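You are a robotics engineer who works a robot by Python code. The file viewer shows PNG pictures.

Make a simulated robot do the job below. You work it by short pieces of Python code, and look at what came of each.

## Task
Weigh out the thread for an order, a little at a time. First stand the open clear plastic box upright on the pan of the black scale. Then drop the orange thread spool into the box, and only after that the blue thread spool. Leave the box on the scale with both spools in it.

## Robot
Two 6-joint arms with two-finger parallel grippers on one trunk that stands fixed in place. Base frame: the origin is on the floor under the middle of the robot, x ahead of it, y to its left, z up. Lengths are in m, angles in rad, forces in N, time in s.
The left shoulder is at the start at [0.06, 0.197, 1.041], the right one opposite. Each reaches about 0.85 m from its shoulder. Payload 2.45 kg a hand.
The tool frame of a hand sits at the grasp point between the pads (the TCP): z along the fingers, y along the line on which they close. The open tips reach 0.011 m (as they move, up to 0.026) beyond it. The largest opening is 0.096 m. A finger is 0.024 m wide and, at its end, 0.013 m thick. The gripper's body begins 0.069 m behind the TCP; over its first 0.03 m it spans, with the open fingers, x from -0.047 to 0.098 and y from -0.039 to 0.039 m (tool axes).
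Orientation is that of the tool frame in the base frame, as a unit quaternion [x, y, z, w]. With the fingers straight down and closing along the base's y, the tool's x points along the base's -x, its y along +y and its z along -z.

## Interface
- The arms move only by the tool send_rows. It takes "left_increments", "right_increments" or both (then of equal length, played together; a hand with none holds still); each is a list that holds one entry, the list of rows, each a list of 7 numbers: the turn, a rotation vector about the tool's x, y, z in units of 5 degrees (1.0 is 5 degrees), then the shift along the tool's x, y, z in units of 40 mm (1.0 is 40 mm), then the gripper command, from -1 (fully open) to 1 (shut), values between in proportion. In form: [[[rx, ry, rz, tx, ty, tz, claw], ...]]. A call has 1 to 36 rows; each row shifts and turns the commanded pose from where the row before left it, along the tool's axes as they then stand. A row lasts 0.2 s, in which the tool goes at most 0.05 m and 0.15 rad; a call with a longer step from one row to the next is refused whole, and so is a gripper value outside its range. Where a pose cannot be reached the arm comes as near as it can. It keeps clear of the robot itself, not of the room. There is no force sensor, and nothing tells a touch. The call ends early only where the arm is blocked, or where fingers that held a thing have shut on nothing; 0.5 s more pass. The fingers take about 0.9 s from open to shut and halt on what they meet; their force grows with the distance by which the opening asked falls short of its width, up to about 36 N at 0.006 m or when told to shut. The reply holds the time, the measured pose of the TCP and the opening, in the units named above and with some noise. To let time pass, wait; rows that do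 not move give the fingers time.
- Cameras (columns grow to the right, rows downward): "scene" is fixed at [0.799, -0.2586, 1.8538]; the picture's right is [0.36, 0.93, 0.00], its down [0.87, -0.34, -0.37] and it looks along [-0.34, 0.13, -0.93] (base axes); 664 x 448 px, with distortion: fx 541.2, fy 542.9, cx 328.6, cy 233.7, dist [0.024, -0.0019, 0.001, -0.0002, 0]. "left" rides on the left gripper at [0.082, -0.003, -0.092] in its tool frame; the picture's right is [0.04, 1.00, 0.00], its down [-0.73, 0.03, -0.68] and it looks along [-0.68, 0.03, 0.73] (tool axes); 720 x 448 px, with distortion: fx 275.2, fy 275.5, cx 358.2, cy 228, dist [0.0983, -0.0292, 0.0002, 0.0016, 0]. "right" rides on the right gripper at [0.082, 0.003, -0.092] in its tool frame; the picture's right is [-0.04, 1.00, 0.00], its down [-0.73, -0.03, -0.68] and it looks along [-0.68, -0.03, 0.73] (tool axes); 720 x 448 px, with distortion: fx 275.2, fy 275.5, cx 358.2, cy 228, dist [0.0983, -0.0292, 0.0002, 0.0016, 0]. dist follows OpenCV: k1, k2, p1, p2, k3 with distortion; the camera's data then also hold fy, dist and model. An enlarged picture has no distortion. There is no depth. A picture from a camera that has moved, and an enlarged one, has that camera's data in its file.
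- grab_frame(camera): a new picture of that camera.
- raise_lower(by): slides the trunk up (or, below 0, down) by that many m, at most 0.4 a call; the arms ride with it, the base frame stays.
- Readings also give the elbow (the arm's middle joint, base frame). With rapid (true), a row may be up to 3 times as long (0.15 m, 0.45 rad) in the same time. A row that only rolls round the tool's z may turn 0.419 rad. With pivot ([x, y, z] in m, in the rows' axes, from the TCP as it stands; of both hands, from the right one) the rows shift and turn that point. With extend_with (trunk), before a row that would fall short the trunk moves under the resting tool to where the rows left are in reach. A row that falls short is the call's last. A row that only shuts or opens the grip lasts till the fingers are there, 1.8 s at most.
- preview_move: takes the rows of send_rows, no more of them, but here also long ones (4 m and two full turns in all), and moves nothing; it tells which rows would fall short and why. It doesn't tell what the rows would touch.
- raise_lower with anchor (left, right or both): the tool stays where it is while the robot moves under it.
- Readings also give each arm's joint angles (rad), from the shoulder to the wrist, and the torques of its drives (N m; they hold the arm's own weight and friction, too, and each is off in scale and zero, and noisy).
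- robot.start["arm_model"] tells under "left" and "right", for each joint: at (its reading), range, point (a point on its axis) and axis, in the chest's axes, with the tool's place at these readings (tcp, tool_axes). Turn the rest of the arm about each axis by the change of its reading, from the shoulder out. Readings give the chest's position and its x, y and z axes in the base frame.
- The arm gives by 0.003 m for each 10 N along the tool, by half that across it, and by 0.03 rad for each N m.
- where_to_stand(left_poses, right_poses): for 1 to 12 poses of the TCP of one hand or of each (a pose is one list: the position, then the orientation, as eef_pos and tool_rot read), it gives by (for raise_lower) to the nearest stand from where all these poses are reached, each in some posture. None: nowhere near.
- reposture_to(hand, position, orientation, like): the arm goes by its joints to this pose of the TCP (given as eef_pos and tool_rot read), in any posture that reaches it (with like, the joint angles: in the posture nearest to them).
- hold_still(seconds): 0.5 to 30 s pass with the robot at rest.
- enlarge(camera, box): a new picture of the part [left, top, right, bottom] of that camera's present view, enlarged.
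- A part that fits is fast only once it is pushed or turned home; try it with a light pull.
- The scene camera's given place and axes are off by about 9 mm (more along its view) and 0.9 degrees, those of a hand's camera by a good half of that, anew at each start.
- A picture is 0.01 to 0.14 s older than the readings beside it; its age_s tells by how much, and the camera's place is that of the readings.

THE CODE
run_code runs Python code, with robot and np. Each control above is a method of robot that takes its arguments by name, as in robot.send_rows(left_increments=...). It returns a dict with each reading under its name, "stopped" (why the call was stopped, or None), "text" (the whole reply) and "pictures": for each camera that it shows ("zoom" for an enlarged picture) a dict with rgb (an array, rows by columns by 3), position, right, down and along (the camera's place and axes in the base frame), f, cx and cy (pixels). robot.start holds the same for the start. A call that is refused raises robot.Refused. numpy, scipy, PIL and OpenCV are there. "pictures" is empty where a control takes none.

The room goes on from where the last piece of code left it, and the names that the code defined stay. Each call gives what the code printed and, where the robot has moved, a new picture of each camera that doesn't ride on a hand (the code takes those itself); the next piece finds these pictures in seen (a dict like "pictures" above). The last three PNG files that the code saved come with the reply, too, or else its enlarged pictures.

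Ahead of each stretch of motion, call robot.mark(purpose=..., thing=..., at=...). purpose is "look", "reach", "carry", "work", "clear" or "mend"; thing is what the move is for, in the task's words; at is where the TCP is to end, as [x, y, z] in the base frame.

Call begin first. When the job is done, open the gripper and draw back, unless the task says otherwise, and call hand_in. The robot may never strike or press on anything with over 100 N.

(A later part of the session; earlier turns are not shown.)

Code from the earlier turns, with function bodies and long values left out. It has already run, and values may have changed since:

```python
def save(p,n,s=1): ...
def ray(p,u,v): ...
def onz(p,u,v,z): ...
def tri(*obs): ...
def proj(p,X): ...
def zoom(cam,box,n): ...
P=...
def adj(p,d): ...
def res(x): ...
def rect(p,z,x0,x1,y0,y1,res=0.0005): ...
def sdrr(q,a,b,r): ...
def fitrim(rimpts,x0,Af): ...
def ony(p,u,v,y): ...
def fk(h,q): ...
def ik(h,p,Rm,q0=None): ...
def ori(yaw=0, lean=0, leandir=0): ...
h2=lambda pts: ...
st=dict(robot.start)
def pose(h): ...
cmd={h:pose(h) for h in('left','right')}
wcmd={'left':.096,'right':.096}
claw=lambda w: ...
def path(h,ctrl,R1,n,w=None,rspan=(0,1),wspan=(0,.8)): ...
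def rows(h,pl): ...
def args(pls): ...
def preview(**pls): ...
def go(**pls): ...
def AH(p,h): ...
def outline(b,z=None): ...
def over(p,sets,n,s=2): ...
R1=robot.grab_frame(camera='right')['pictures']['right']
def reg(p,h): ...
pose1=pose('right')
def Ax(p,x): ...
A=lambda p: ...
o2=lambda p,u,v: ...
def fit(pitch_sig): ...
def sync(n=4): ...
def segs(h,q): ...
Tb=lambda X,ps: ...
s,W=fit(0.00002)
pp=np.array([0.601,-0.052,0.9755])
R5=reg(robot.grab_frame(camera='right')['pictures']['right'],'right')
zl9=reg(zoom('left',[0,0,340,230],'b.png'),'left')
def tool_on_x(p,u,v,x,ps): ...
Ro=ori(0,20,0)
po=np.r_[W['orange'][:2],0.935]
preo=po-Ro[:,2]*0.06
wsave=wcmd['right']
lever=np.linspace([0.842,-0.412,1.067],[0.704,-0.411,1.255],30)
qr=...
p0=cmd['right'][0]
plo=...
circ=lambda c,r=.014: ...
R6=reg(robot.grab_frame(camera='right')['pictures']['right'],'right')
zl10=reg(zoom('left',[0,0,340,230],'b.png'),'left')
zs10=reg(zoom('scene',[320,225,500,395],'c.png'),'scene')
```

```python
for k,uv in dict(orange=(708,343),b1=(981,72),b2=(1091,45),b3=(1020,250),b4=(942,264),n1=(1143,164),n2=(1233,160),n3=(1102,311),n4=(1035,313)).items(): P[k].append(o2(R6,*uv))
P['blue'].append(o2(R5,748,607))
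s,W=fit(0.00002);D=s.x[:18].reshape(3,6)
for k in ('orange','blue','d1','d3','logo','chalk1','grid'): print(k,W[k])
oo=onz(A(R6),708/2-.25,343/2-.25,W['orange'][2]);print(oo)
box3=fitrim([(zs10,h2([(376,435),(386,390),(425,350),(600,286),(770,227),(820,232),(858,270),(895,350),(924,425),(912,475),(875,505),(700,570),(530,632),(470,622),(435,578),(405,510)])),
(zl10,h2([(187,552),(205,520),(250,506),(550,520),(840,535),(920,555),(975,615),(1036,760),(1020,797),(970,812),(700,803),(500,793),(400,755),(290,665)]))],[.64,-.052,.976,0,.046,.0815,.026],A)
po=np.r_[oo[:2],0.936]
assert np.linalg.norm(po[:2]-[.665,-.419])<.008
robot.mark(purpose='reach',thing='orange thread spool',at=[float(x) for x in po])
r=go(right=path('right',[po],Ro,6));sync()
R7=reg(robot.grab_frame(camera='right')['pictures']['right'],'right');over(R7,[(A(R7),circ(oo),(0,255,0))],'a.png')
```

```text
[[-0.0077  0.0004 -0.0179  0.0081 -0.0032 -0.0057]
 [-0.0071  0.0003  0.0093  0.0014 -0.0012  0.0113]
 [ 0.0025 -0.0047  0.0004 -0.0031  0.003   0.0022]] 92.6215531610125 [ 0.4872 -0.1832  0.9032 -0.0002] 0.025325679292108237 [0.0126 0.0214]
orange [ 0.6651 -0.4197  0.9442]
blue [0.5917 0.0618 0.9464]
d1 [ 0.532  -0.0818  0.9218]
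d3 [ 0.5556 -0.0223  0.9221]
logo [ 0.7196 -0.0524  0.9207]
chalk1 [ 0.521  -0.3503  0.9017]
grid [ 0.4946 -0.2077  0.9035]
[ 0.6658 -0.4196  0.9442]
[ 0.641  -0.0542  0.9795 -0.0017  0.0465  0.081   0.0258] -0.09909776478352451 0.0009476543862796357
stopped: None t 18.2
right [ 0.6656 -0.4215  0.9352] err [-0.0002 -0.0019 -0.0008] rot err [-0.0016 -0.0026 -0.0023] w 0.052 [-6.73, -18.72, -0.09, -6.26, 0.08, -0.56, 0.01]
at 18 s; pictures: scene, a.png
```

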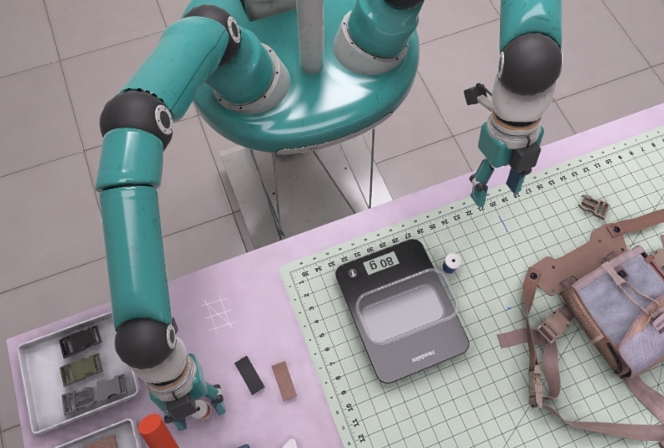

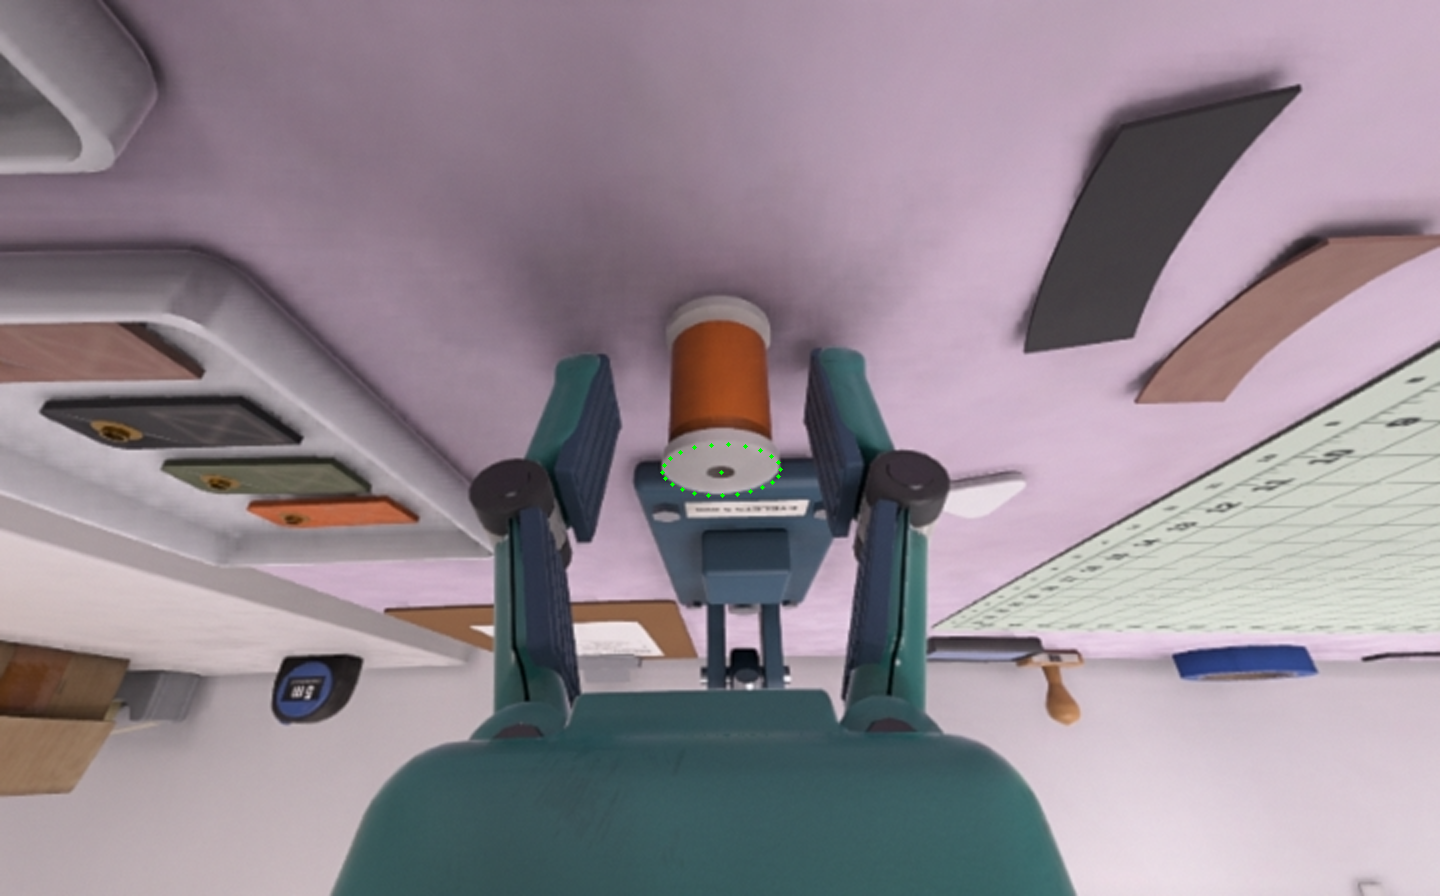

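```python
r=go(right=[(*cmd['right'],0.018)]);sync();go_=cmd['right']
R8=reg(robot.grab_frame(camera='right')['pictures']['right'],'right');over(R8,[(A(R8),circ(oo),(0,255,0))],'a.png')
pd=np.array([0.643,-0.080,go_[0][2]+0.027]);hd=pd+[0,0,0.068]
p0=go_[0]
plo=path('right',[p0+[-.01,0,.05],p0+[-.04,.03,.125],hd+[-.005,-.05,.05],hd+[0,0,.03],hd],Ro,16)
preview(right=plo)
qr=np.array(st['right_joint angles'])
for a in plo:
    qr,e=ik('right',a[0],a[1],qr);bx=a[0]+a[1]@[-.08,0,-.13]
    print(a[0],round(e,4),round(np.linalg.norm(segs('right',qr)[:,None]-lever[None],axis=2).min(),3),round(np.linalg.norm(lever-bx,axis=1).min(),3))
```

```text
stopped: None t 19.8
right [ 0.6655 -0.421   0.9352] err [-0.0001  0.0005  0.    ] rot err [ 0.     0.002 -0.   ] w 0.0269 [-6.32, -18.43, -0.04, -6.26, 0.08, -0.48, 0.0]
right_increments 16 max step 0.035104532635719395 0.00023094834361987035
every row is in reach
[ 0.6643 -0.4209  0.9408] 0.0 0.156 0.105
[ 0.6607 -0.4199  0.9569] 0.0 0.149 0.098
[ 0.6543 -0.4151  0.9812] 0.0 0.142 0.089
[ 0.6459 -0.4018  1.0089] 0.0 0.139 0.08
[ 0.6385 -0.3775  1.0326] 0.0 0.142 0.079
[ 0.6343 -0.3464  1.0482] 0.0 0.151 0.092
[ 0.6327 -0.3128  1.0582] 0.0 0.167 0.116
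[ 0.6325 -0.2784  1.0647] 0.0 0.187 0.144
[ 0.6333 -0.2435  1.069 ] 0.0 0.212 0.176
[ 0.6346 -0.2085  1.0714] 0.0 0.24 0.209
[ 0.6364 -0.1735  1.0721] 0.0 0.269 0.243
[ 0.6386 -0.1386  1.0706] 0.0 0.3 0.277
[ 0.6407 -0.1073  1.0648] 0.0 0.328 0.308
[ 0.6424 -0.0862  1.0512] 0.0 0.349 0.33
[ 0.643  -0.0803  1.0359] 0.0 0.356 0.337
[ 0.643  -0.08    1.0302] 0.0 0.357 0.338
at 20 s; pictures: scene, a.png
```

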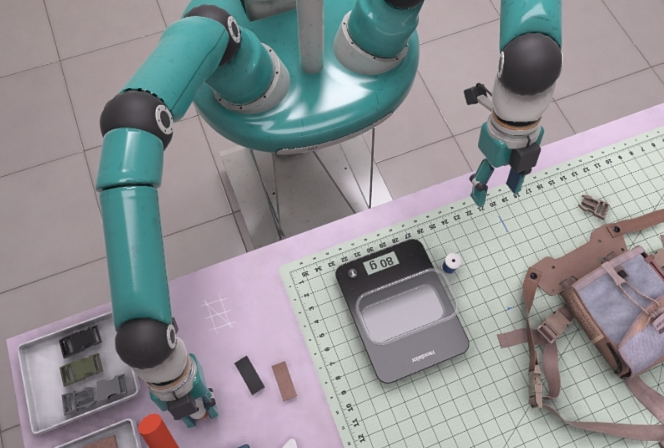

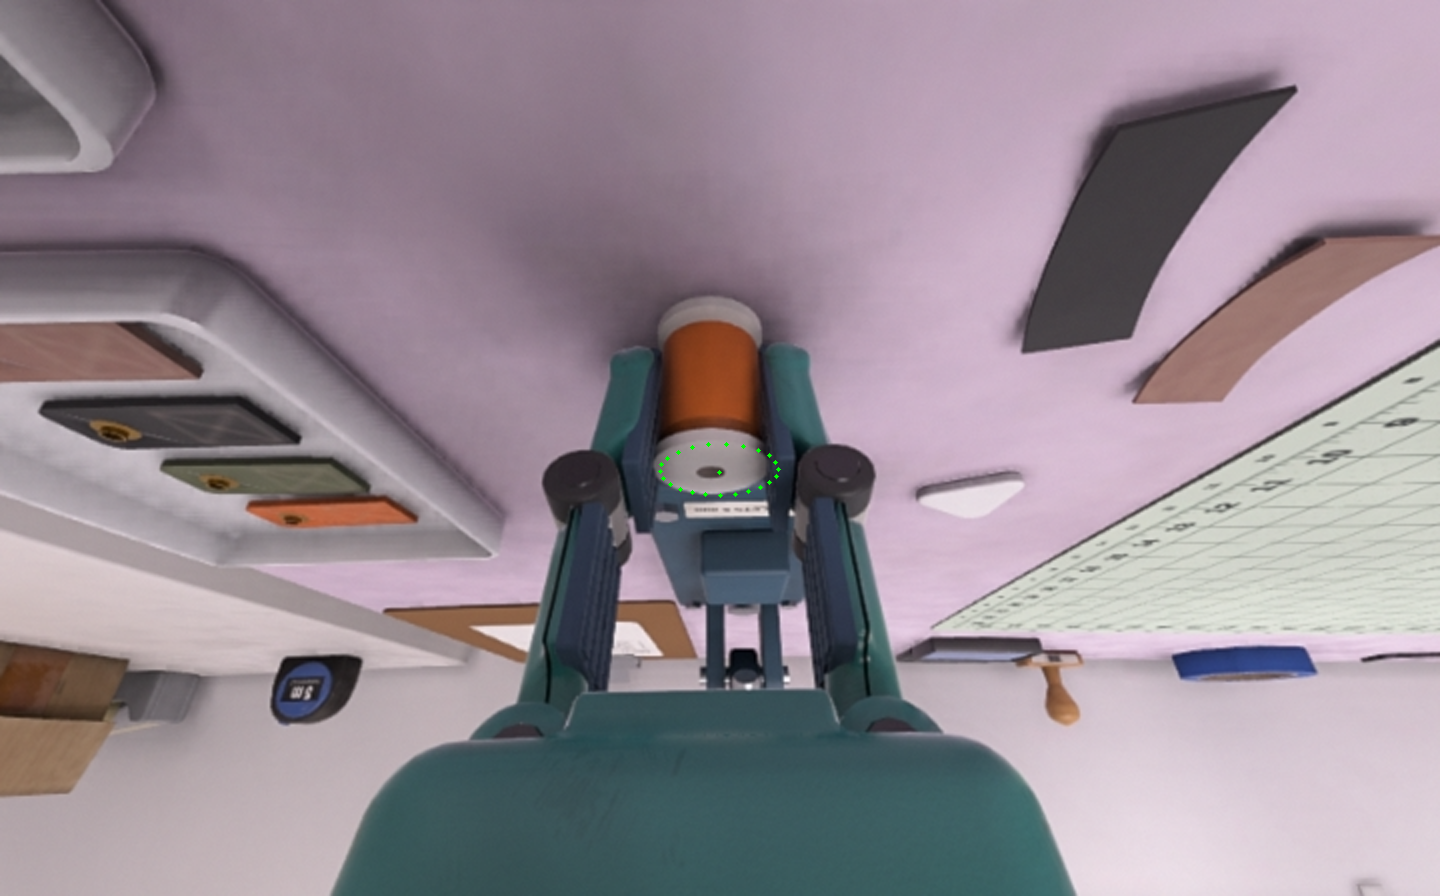

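```python
robot.mark(purpose='carry',thing='orange thread spool',at=[float(x) for x in pd])
r=go(right=plo);sync()
R9=reg(robot.grab_frame(camera='right')['pictures']['right'],'right');over(R9,[(A(R9),outline(box3),(255,0,0))],'a.png')
L9=reg(robot.grab_frame(camera='left')['pictures']['left'],'left');over(L9,[(A(L9),outline(box3),(255,0,0))],'b.png')
```

```text
stopped: None t 23.4
right [ 0.6437 -0.0807  1.0304] err [ 0.0007 -0.0007  0.0002] rot err [ 0.0027 -0.0006 -0.0036] w 0.0269 [-5.9, -16.27, -0.14, -6.48, -0.32, -0.55, 0.06]
at 23 s; pictures: scene, a.png, b.png
```

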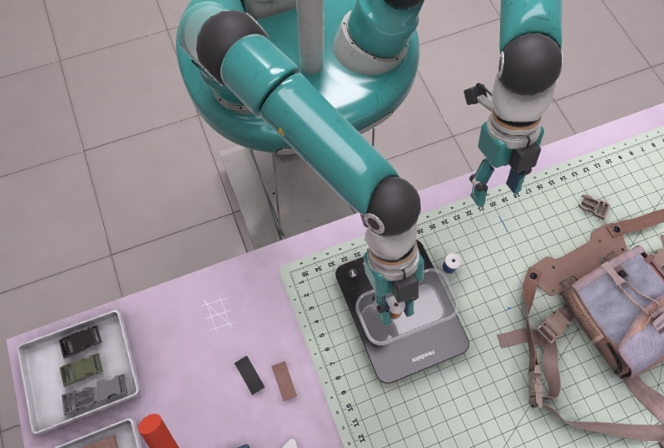

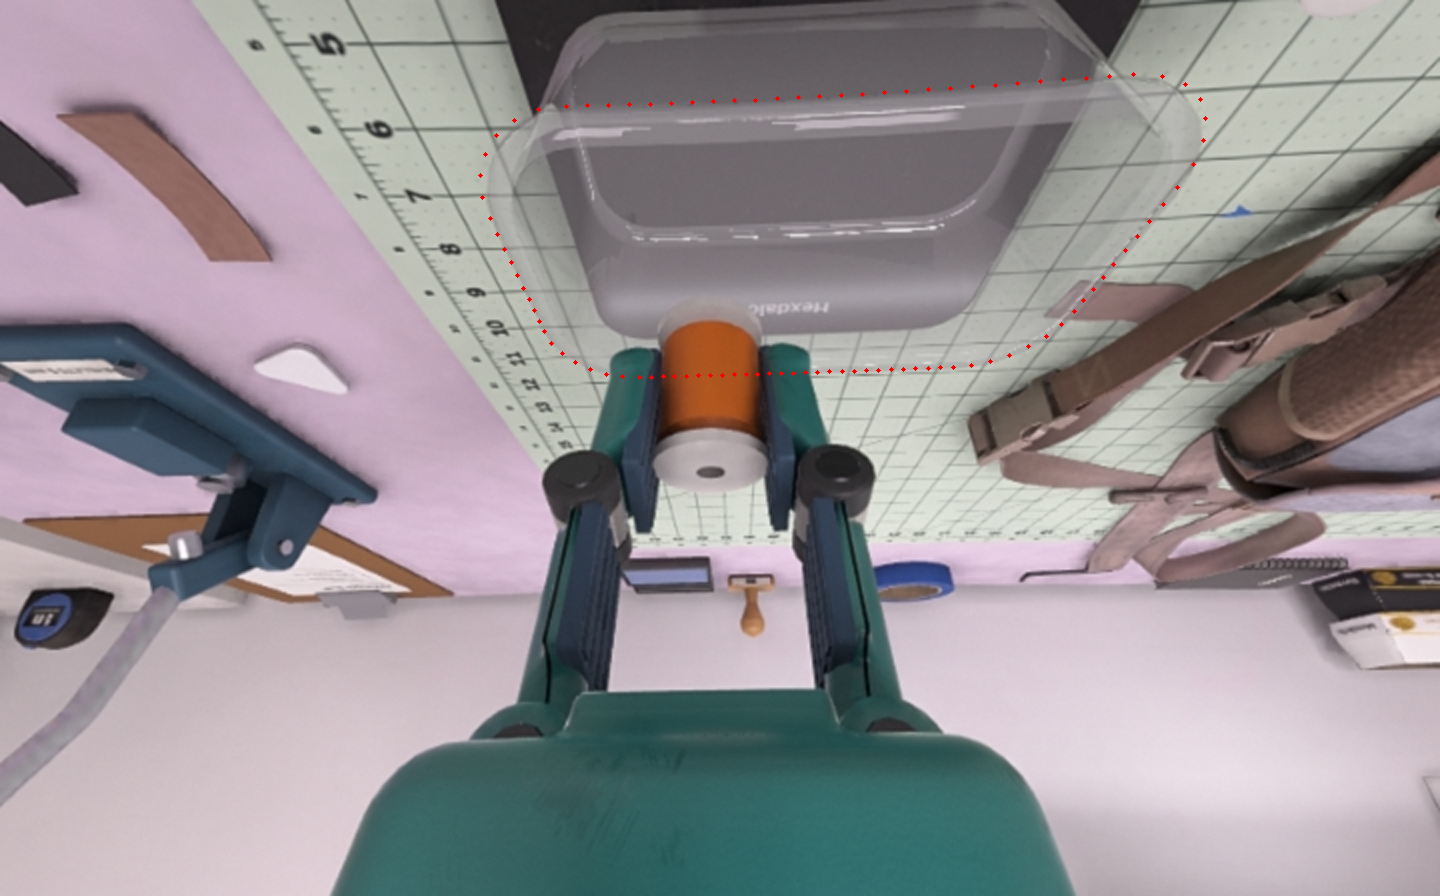

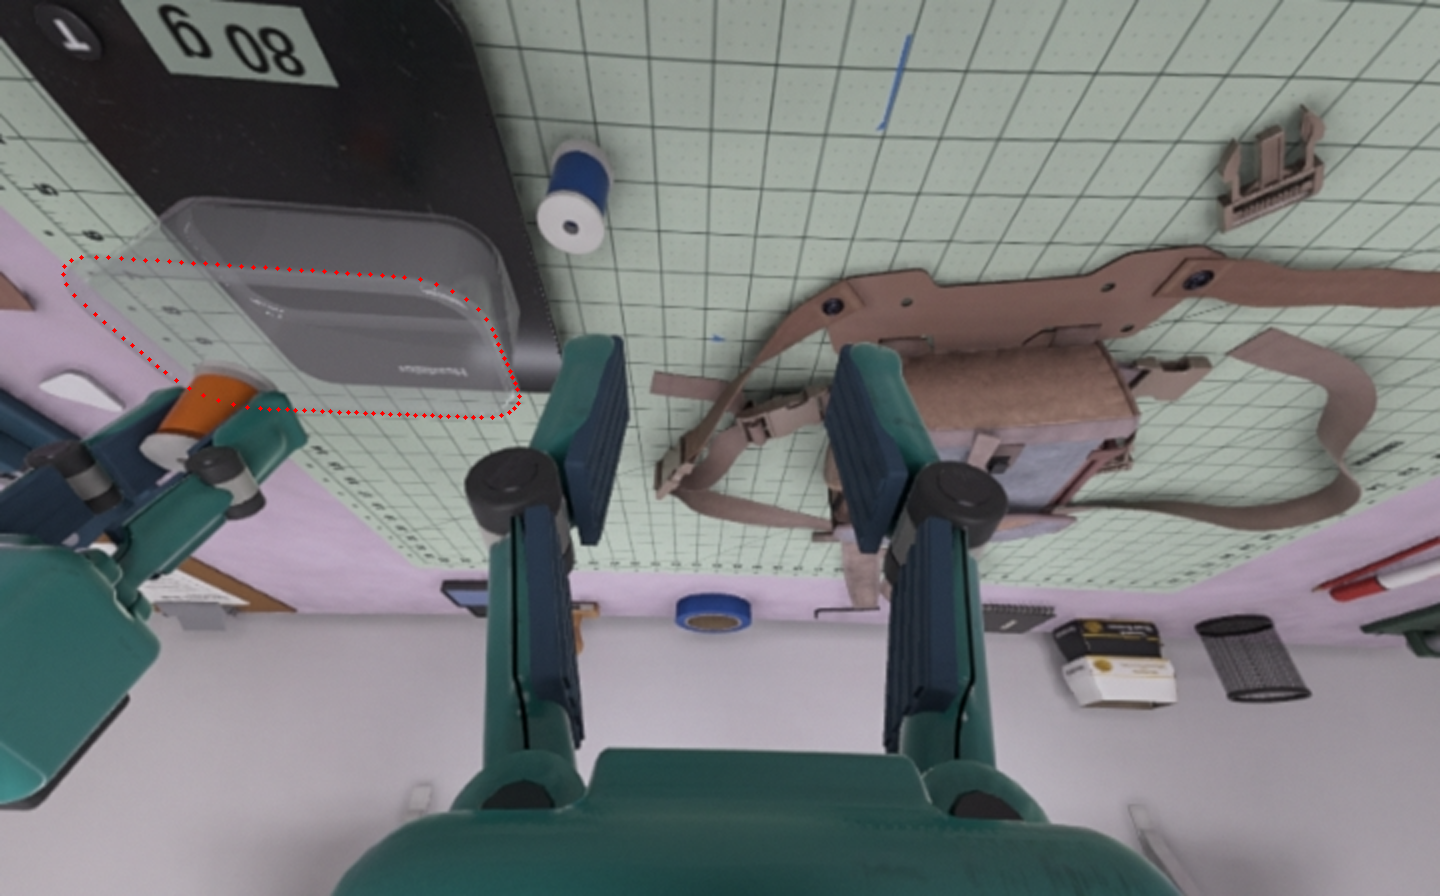

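```python
pd=np.array([0.6435,-0.0805,go_[0][2]+0.028])
robot.mark(purpose='carry',thing='orange thread spool',at=[float(x) for x in pd])
r=go(right=path('right',[pd],Ro,6));sync()
z=zoom('left',[0,0,340,230],'a.png')
assert r['stopped'] is None
robot.mark(purpose='clear',thing='orange thread spool',at=[float(x) for x in pd])
r=go(right=[(*cmd['right'],0.039)]);sync()
zl11=reg(zoom('left',[0,0,340,230],'b.png'),'left');save(zl11,'b.png',2)
R10=reg(robot.grab_frame(camera='right')['pictures']['right'],'right');over(R10,[(A(R10),outline(box3),(255,0,0))],'c.png')
```

```text
stopped: None t 25.0
right [ 0.6424 -0.081   0.9643] err [-0.0011 -0.0005  0.0011] rot err [ 0.0023 -0.0006 -0.0016] w 0.0269 [-6.61, -16.63, -0.18, -6.51, -0.15, -0.34, -0.04]
stopped: None t 25.9
right [ 0.6445 -0.0811  0.9662] err [ 0.0021 -0.0001  0.0019] rot err [ 0.0006 -0.002   0.0082] w 0.0388 [-6.45, -16.41, -0.07, -6.25, -0.21, -0.43, 0.0]
at 26 s; pictures: scene, a.png, b.png, c.png
```

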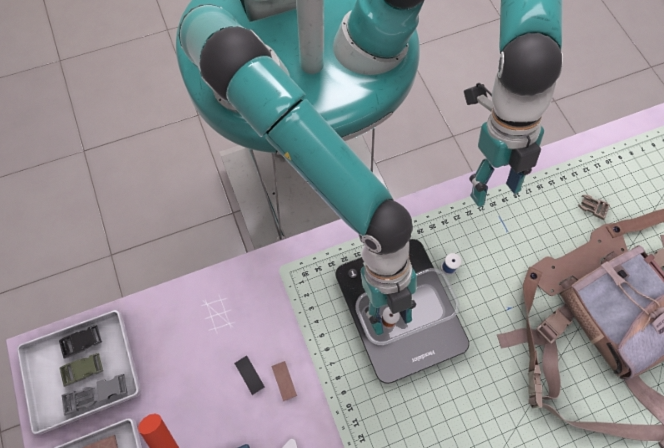

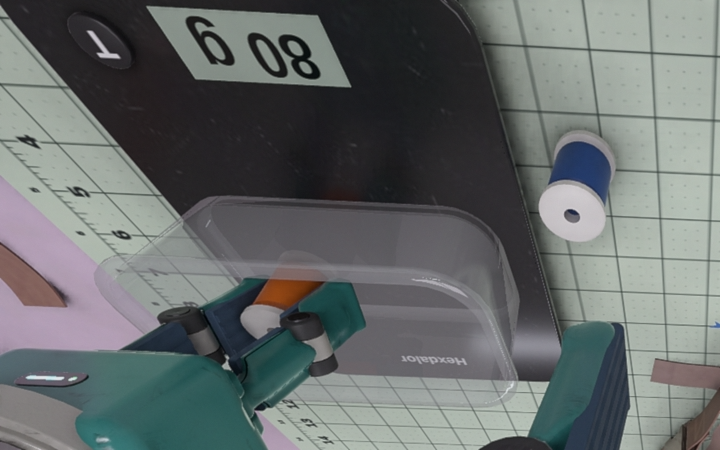

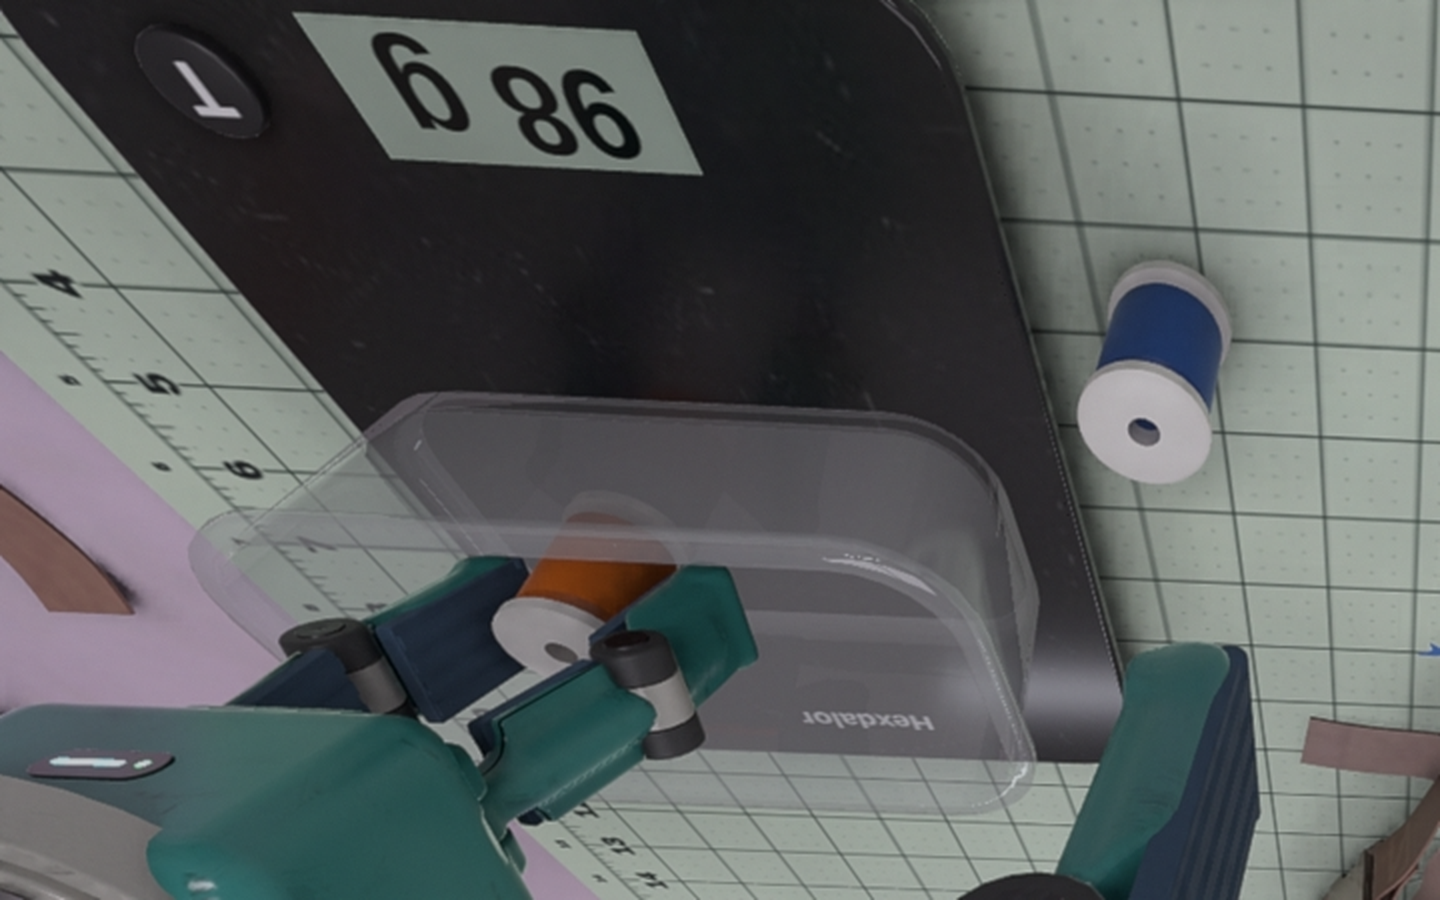

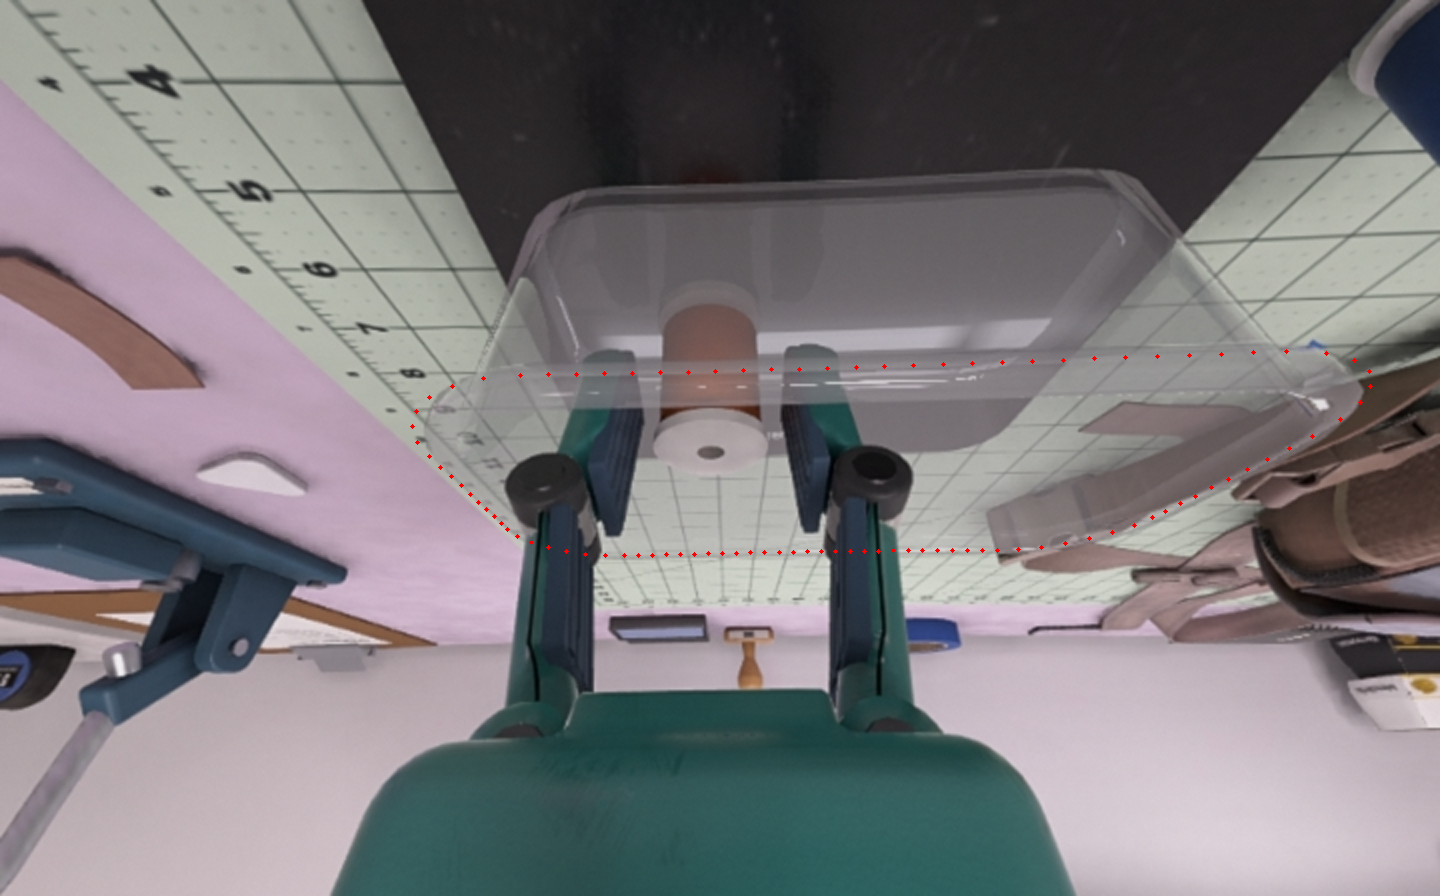

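```python
def fingerpts(w):
    pts=[]
    for sd in(-1,1):
        for z in np.linspace(-.069,.025,32):
            th,hw=(.013,.012) if z>-.015 else (.018,.017)
            for x in np.linspace(-hw,hw,5):
                for y in(0,th): pts.append([x,sd*(w/2+y),z])
    return np.array(pts)
def clear(p,Rm,w,b=None):
    X=fingerpts(w)@Rm.T+p
    bi=box3.copy();bi[4:]-=.0062
    rim=np.vstack([outline(box3),outline(bi)]+[outline(np.r_[bi[:4],bi[4:]-(.98-z)*.08],z) for z in np.arange(.925,.98,.005)])
    out=dict(box=np.linalg.norm(X[:,None]-rim[None],axis=2).min(),low=X[:,2].min())
    if b is not None:
        m=X[:,2]<b[2]+.002;out['spool']=np.linalg.norm(X[m,:2]-b[:2],axis=1).min()-.014
    return {k:round(float(v),4) for k,v in out.items()}
osp=tri((A(R10),355,226),(A(zl11),280.5,326));print(osp)
bl=onz(A(L9),285.3,113.3,W['blue'][2]);print(bl,W['blue'])
for yw in(0,-15,-25,-35):
    Rb=ori(yw,15,yw);pb=np.r_[bl[:2],bl[2]-.006]-Rb[:,2]*.0135
    print(yw,pb,clear(pb,Rb,.05),clear(pb+[.643-bl[0],-.024-bl[1],.025],Rb,.039,osp[0]))
```

```text
(array([ 0.6424, -0.0818,  0.9689]), [0.0003, 0.0003])
[0.5912 0.0618 0.9464] [0.5917 0.0618 0.9464]
0 [0.5877 0.0618 0.9535] {'box': 0.0029, 'low': 0.9262} {'box': 0.0098, 'low': 0.9512, 'spool': 0.0113}
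-15 [0.5878 0.0627 0.9535] {'box': 0.0116, 'low': 0.9262} {'box': 0.0087, 'low': 0.9512, 'spool': 0.0095}
-25 [0.588  0.0633 0.9535] {'box': 0.0186, 'low': 0.9262} {'box': 0.0084, 'low': 0.9512, 'spool': 0.0082}
-35 [0.5883 0.0638 0.9535] {'box': 0.0259, 'low': 0.9262} {'box': 0.0065, 'low': 0.9512, 'spool': 0.0097}
at 26 s; pictures: none, as the robot has not moved
```

```python
p0=cmd['right'][0];rest=np.array([0.49,-0.25,1.12])
plr=path('right',[p0+[-.004,0,.05],p0+[-.015,0,.125],rest],Ro,12,w=0.096,wspan=(.35,1))
Rb=ori(-20,15,-20);pb=np.r_[bl[:2],bl[2]-.006]-Rb[:,2]*.0135;preb=pb-Rb[:,2]*.05
pll=path('left',[preb-Rb[:,2]*.04,preb],Rb,8,w=0.05)
preview(right=plr);preview(left=pll)
robot.mark(purpose='clear',thing='orange thread spool',at=[float(x) for x in rest])
r=go(right=plr);assert r['stopped'] is None
robot.mark(purpose='reach',thing='blue thread spool',at=[float(x) for x in pb])
r=go(left=pll);sync()
L12=reg(robot.grab_frame(camera='left')['pictures']['left'],'left');over(L12,[(A(L12),outline(box3),(255,0,0)),(A(L12),circ(bl),(0,255,0))],'a.png')
zr12=reg(zoom('right',[480,130,720,330],'b.png'),'right');over(zr12,[(A(zr12),circ(bl),(0,255,0)),(A(zr12),(fingerpts(.05)[fingerpts(.05)[:,2]>.024])@pose('left')[1].T+pose('left')[0],(255,0,0))],'b.png')
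```

```text
right_increments 12 max step 0.03230444690794873 0.0008130307472923285
every row is in reach
left_increments 8 max step 0.018503259822723547 0.05567649071977328
every row is in reach
stopped: None t 28.7
right [ 0.4873 -0.2476  1.1184] err [-0.0027  0.0024 -0.0016] rot err [-0.0013 -0.0049 -0.0043] w 0.0957 [-3.85, -7.54, -0.08, -6.69, -0.23, -0.39, 0.05]
stopped: None t 30.7
left [0.5758 0.0689 1.0011] err [ 0.0001  0.0015 -0.0007] rot err [-0.0028 -0.0005 -0.0001] w 0.0506 [-5.36, -13.64, -0.68, -5.93, 0.05, -0.35, -0.18]
at 31 s; pictures: scene, a.png, b.png
```

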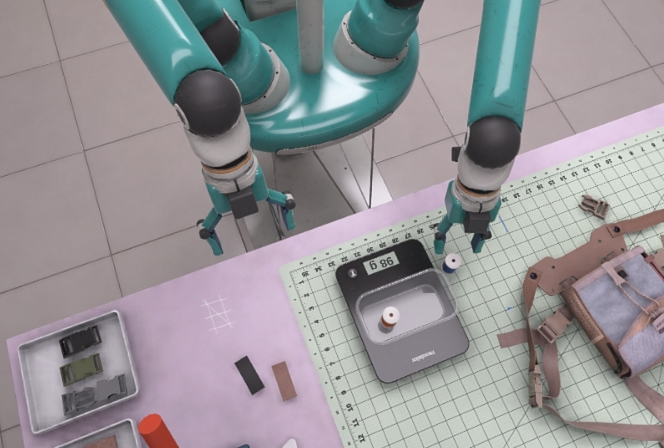

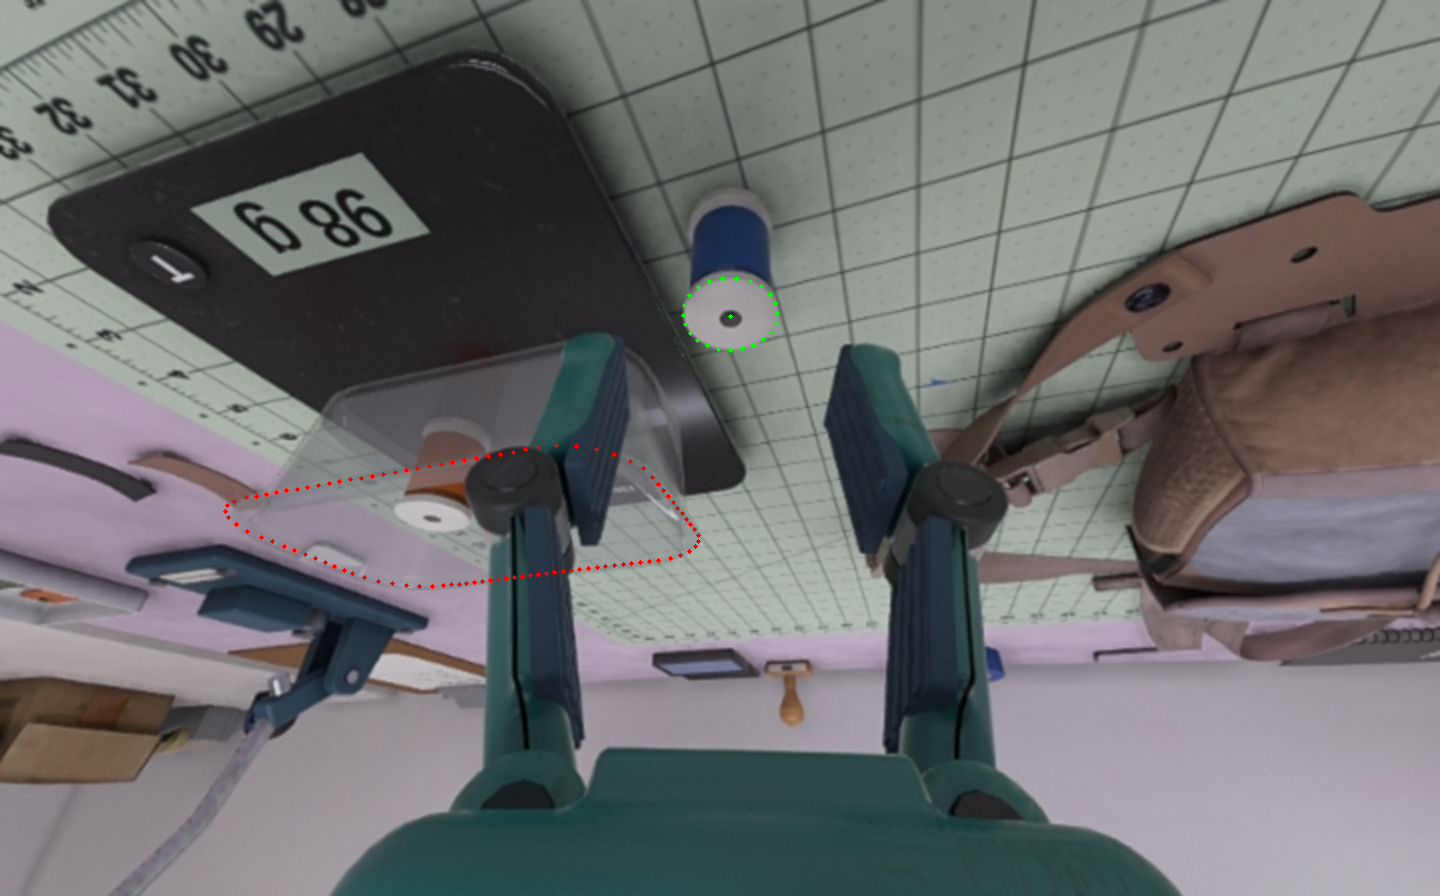

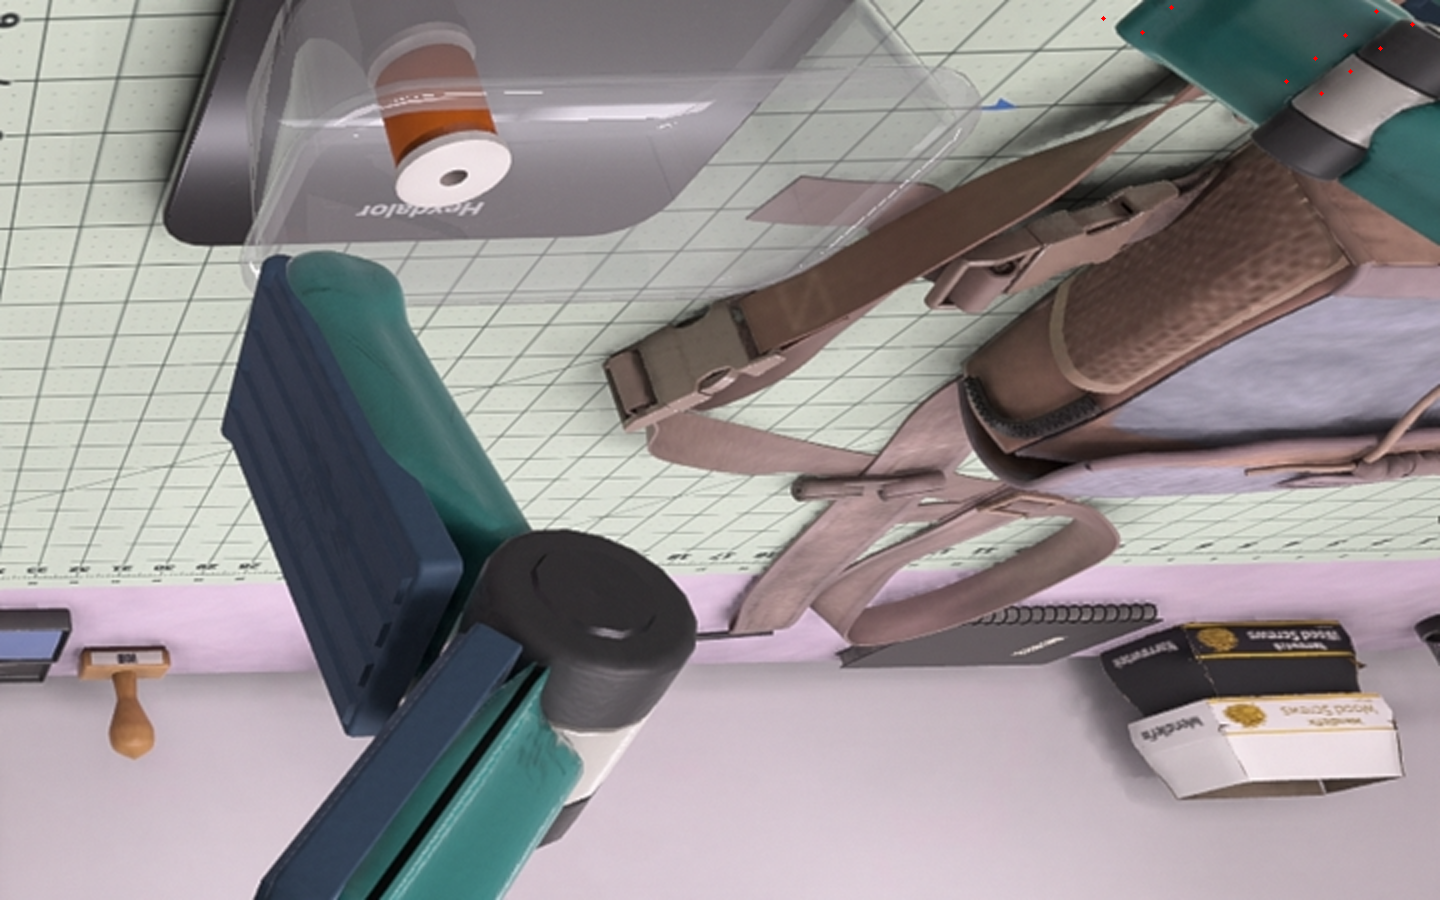

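```python
bl2=onz(A(L12),365,159,bl[2]);print(bl2)
pb=np.r_[bl2[:2],bl[2]-.0075]-Rb[:,2]*.0135
robot.mark(purpose='reach',thing='blue thread spool',at=[float(x) for x in pb])
r=go(left=path('left',[pb],Rb,5));sync()
L13=reg(robot.grab_frame(camera='left')['pictures']['left'],'left');over(L13,[(A(L13),outline(box3),(255,0,0)),(A(L13),circ(bl2),(0,255,0))],'a.png')
zr13=reg(zoom('right',[500,40,720,190],'b.png'),'right');save(zr13,'b.png',2)
```

```text
[0.592  0.0617 0.9464]
stopped: None t 32.1
left [0.5877 0.0632 0.953 ] err [-0.0011  0.0003  0.001 ] rot err [-0.0031 -0.0005  0.0018] w 0.0506 [-5.64, -14.21, -0.89, -5.06, -0.06, -0.45, -0.09]
at 32 s; pictures: scene, a.png, b.png
```

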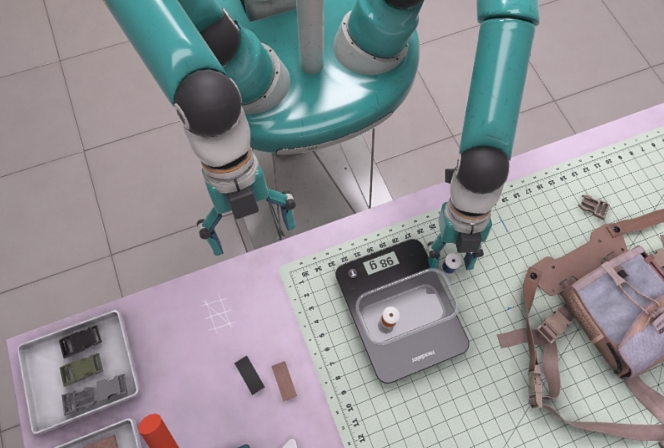

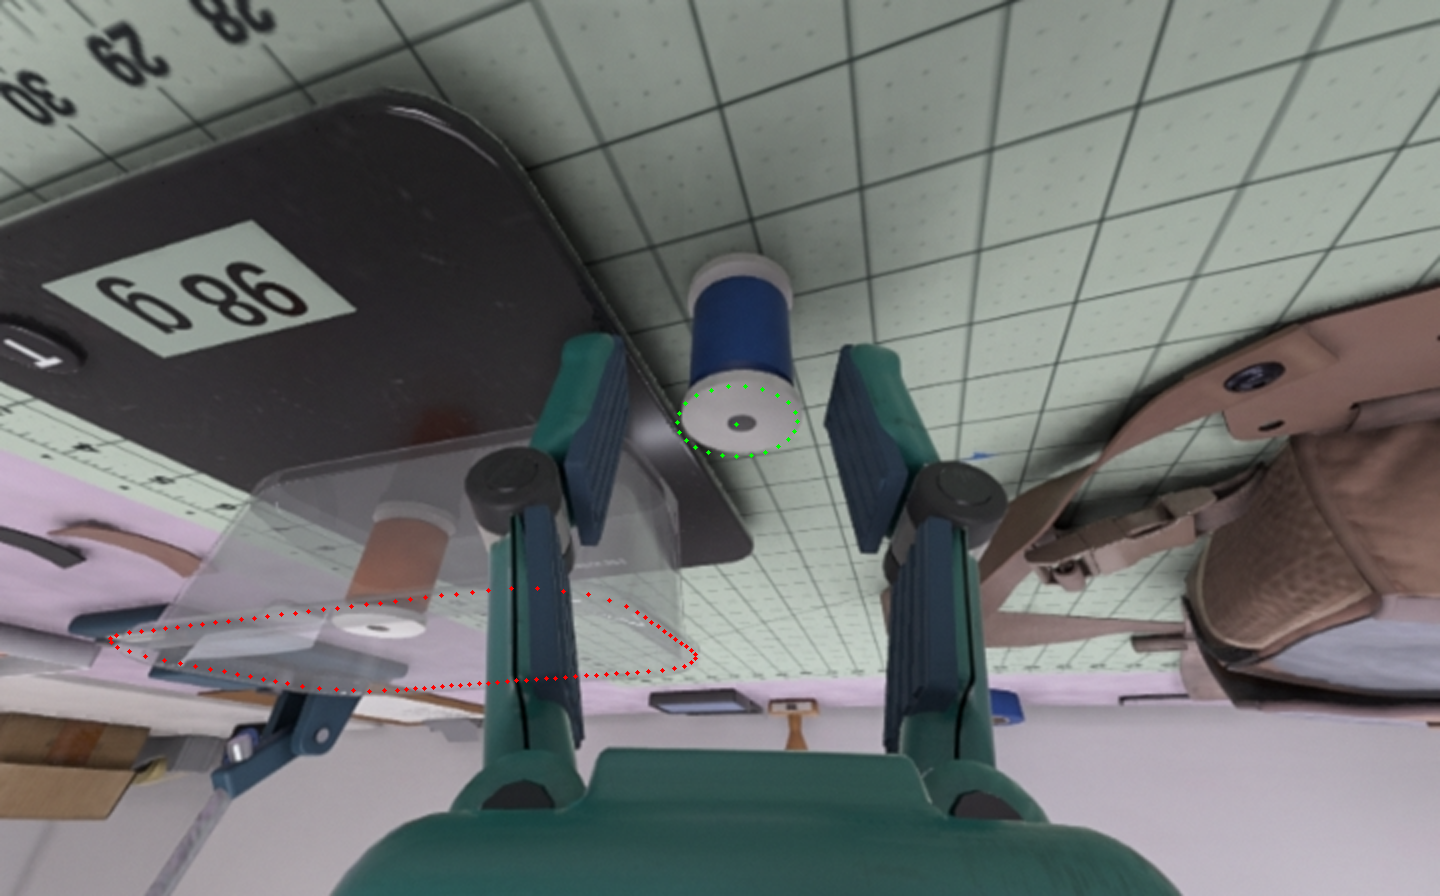

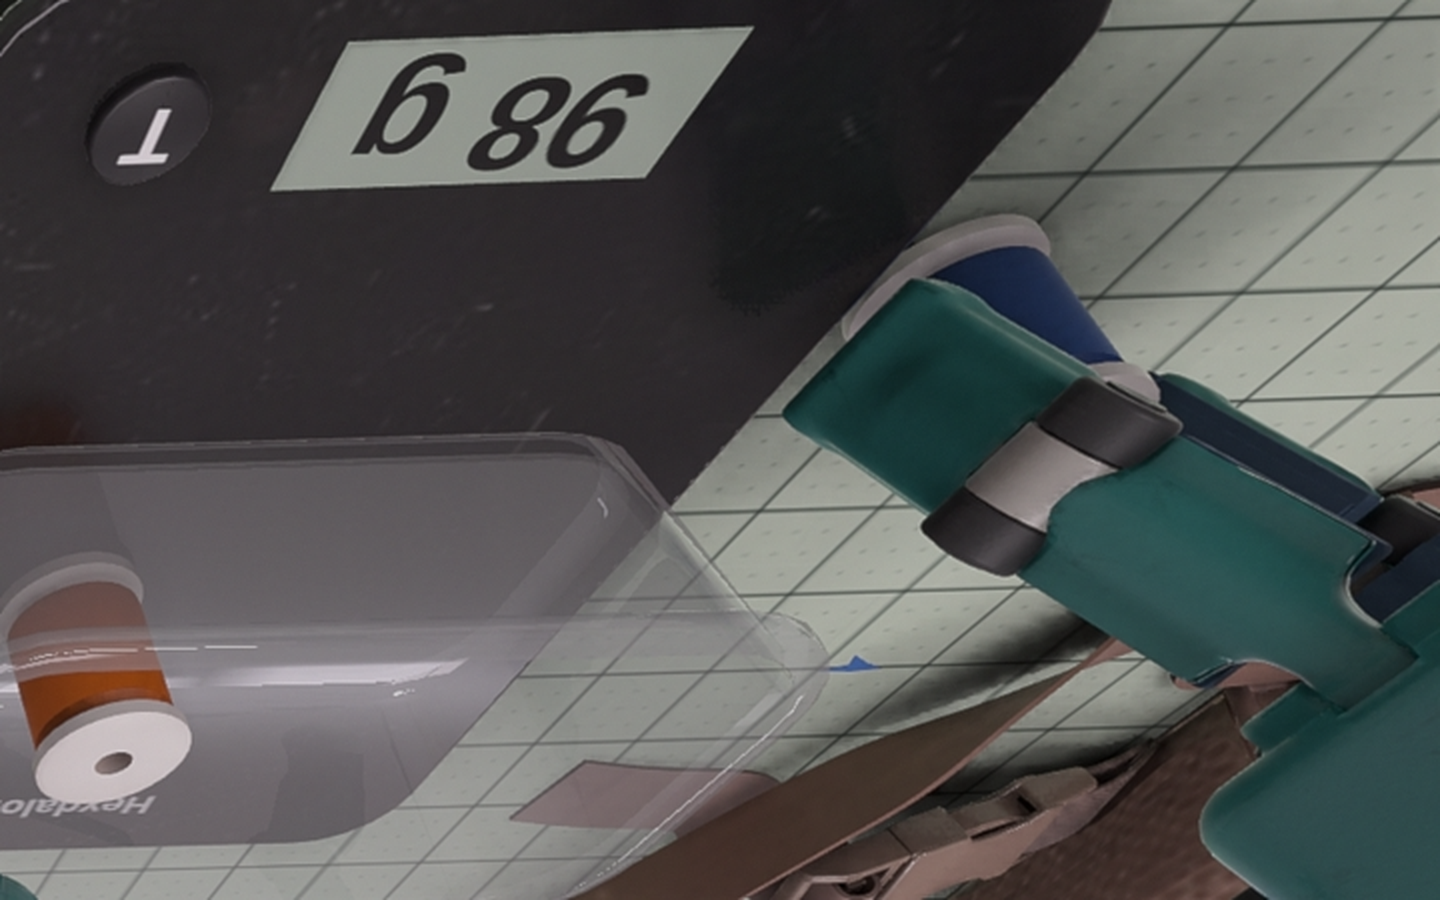

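```python
p1=cmd['left'][0]+Rb[:,1]*.002+Rb[:,2]*.002
r=go(left=[(p1,cmd['left'][1],0.042),(p1,cmd['left'][1],0.018)]);sync();gb=cmd['left']
L14=reg(robot.grab_frame(camera='left')['pictures']['left'],'left');over(L14,[(A(L14),outline(box3),(255,0,0)),(A(L14),circ(bl2),(0,255,0))],'a.png')
p0=gb[0];pdb=p0+[.643-bl2[0],-.024-bl2[1],osp[0][2]-bl[2]+.005];hb=pdb+[0,0,.07]
pll=path('left',[p0+[0,0,.07],p0+[0,0,.135],hb+[0,0,.04],hb],Rb,12)
preview(left=pll)
for a in pll: print(a[0],'spool bottom',a[0][2]-p0[2]+.9035)
print(pdb,clear(pdb,Rb,.039,osp[0]))
```

```text
stopped: None t 32.9
left [0.588  0.0637 0.9512] err [-0.0009 -0.0012  0.0001] rot err [0. 0. 0.] w 0.027 [-5.27, -14.71, -0.63, -4.91, 0.0, -0.32, -0.14]
left_increments 12 max step 0.023602601052625984 0.00038296777698343013
every row is in reach
[0.588  0.0637 0.9563] spool bottom 0.9086136294812063
[0.588  0.0637 0.9707] spool bottom 0.9229962771937777
[0.5881 0.0635 0.9917] spool bottom 0.9439513707443846
[0.5887 0.0626 1.0152] spool bottom 0.9675282718811415
[0.5904 0.0597 1.0386] spool bottom 0.9908916448963603
[0.5951 0.0517 1.0601] spool bottom 1.0124301245302731
[0.6045 0.036  1.0747] spool bottom 1.0270398649807526
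[0.616  0.0166 1.0812] spool bottom 1.0335245038310672
[ 0.628  -0.0035  1.0794] spool bottom 1.0316873760100305
[ 0.6364 -0.0178  1.0673] spool bottom 1.0195717372529778
[ 0.6388 -0.0218  1.0538] spool bottom 1.0060930207978285
[ 0.639  -0.022   1.0487] spool bottom 1.0009905854015542
[ 0.639  -0.022   0.9787] {'box': 0.0078, 'low': 0.9514, 'spool': 0.0092}
at 33 s; pictures: scene, a.png
```

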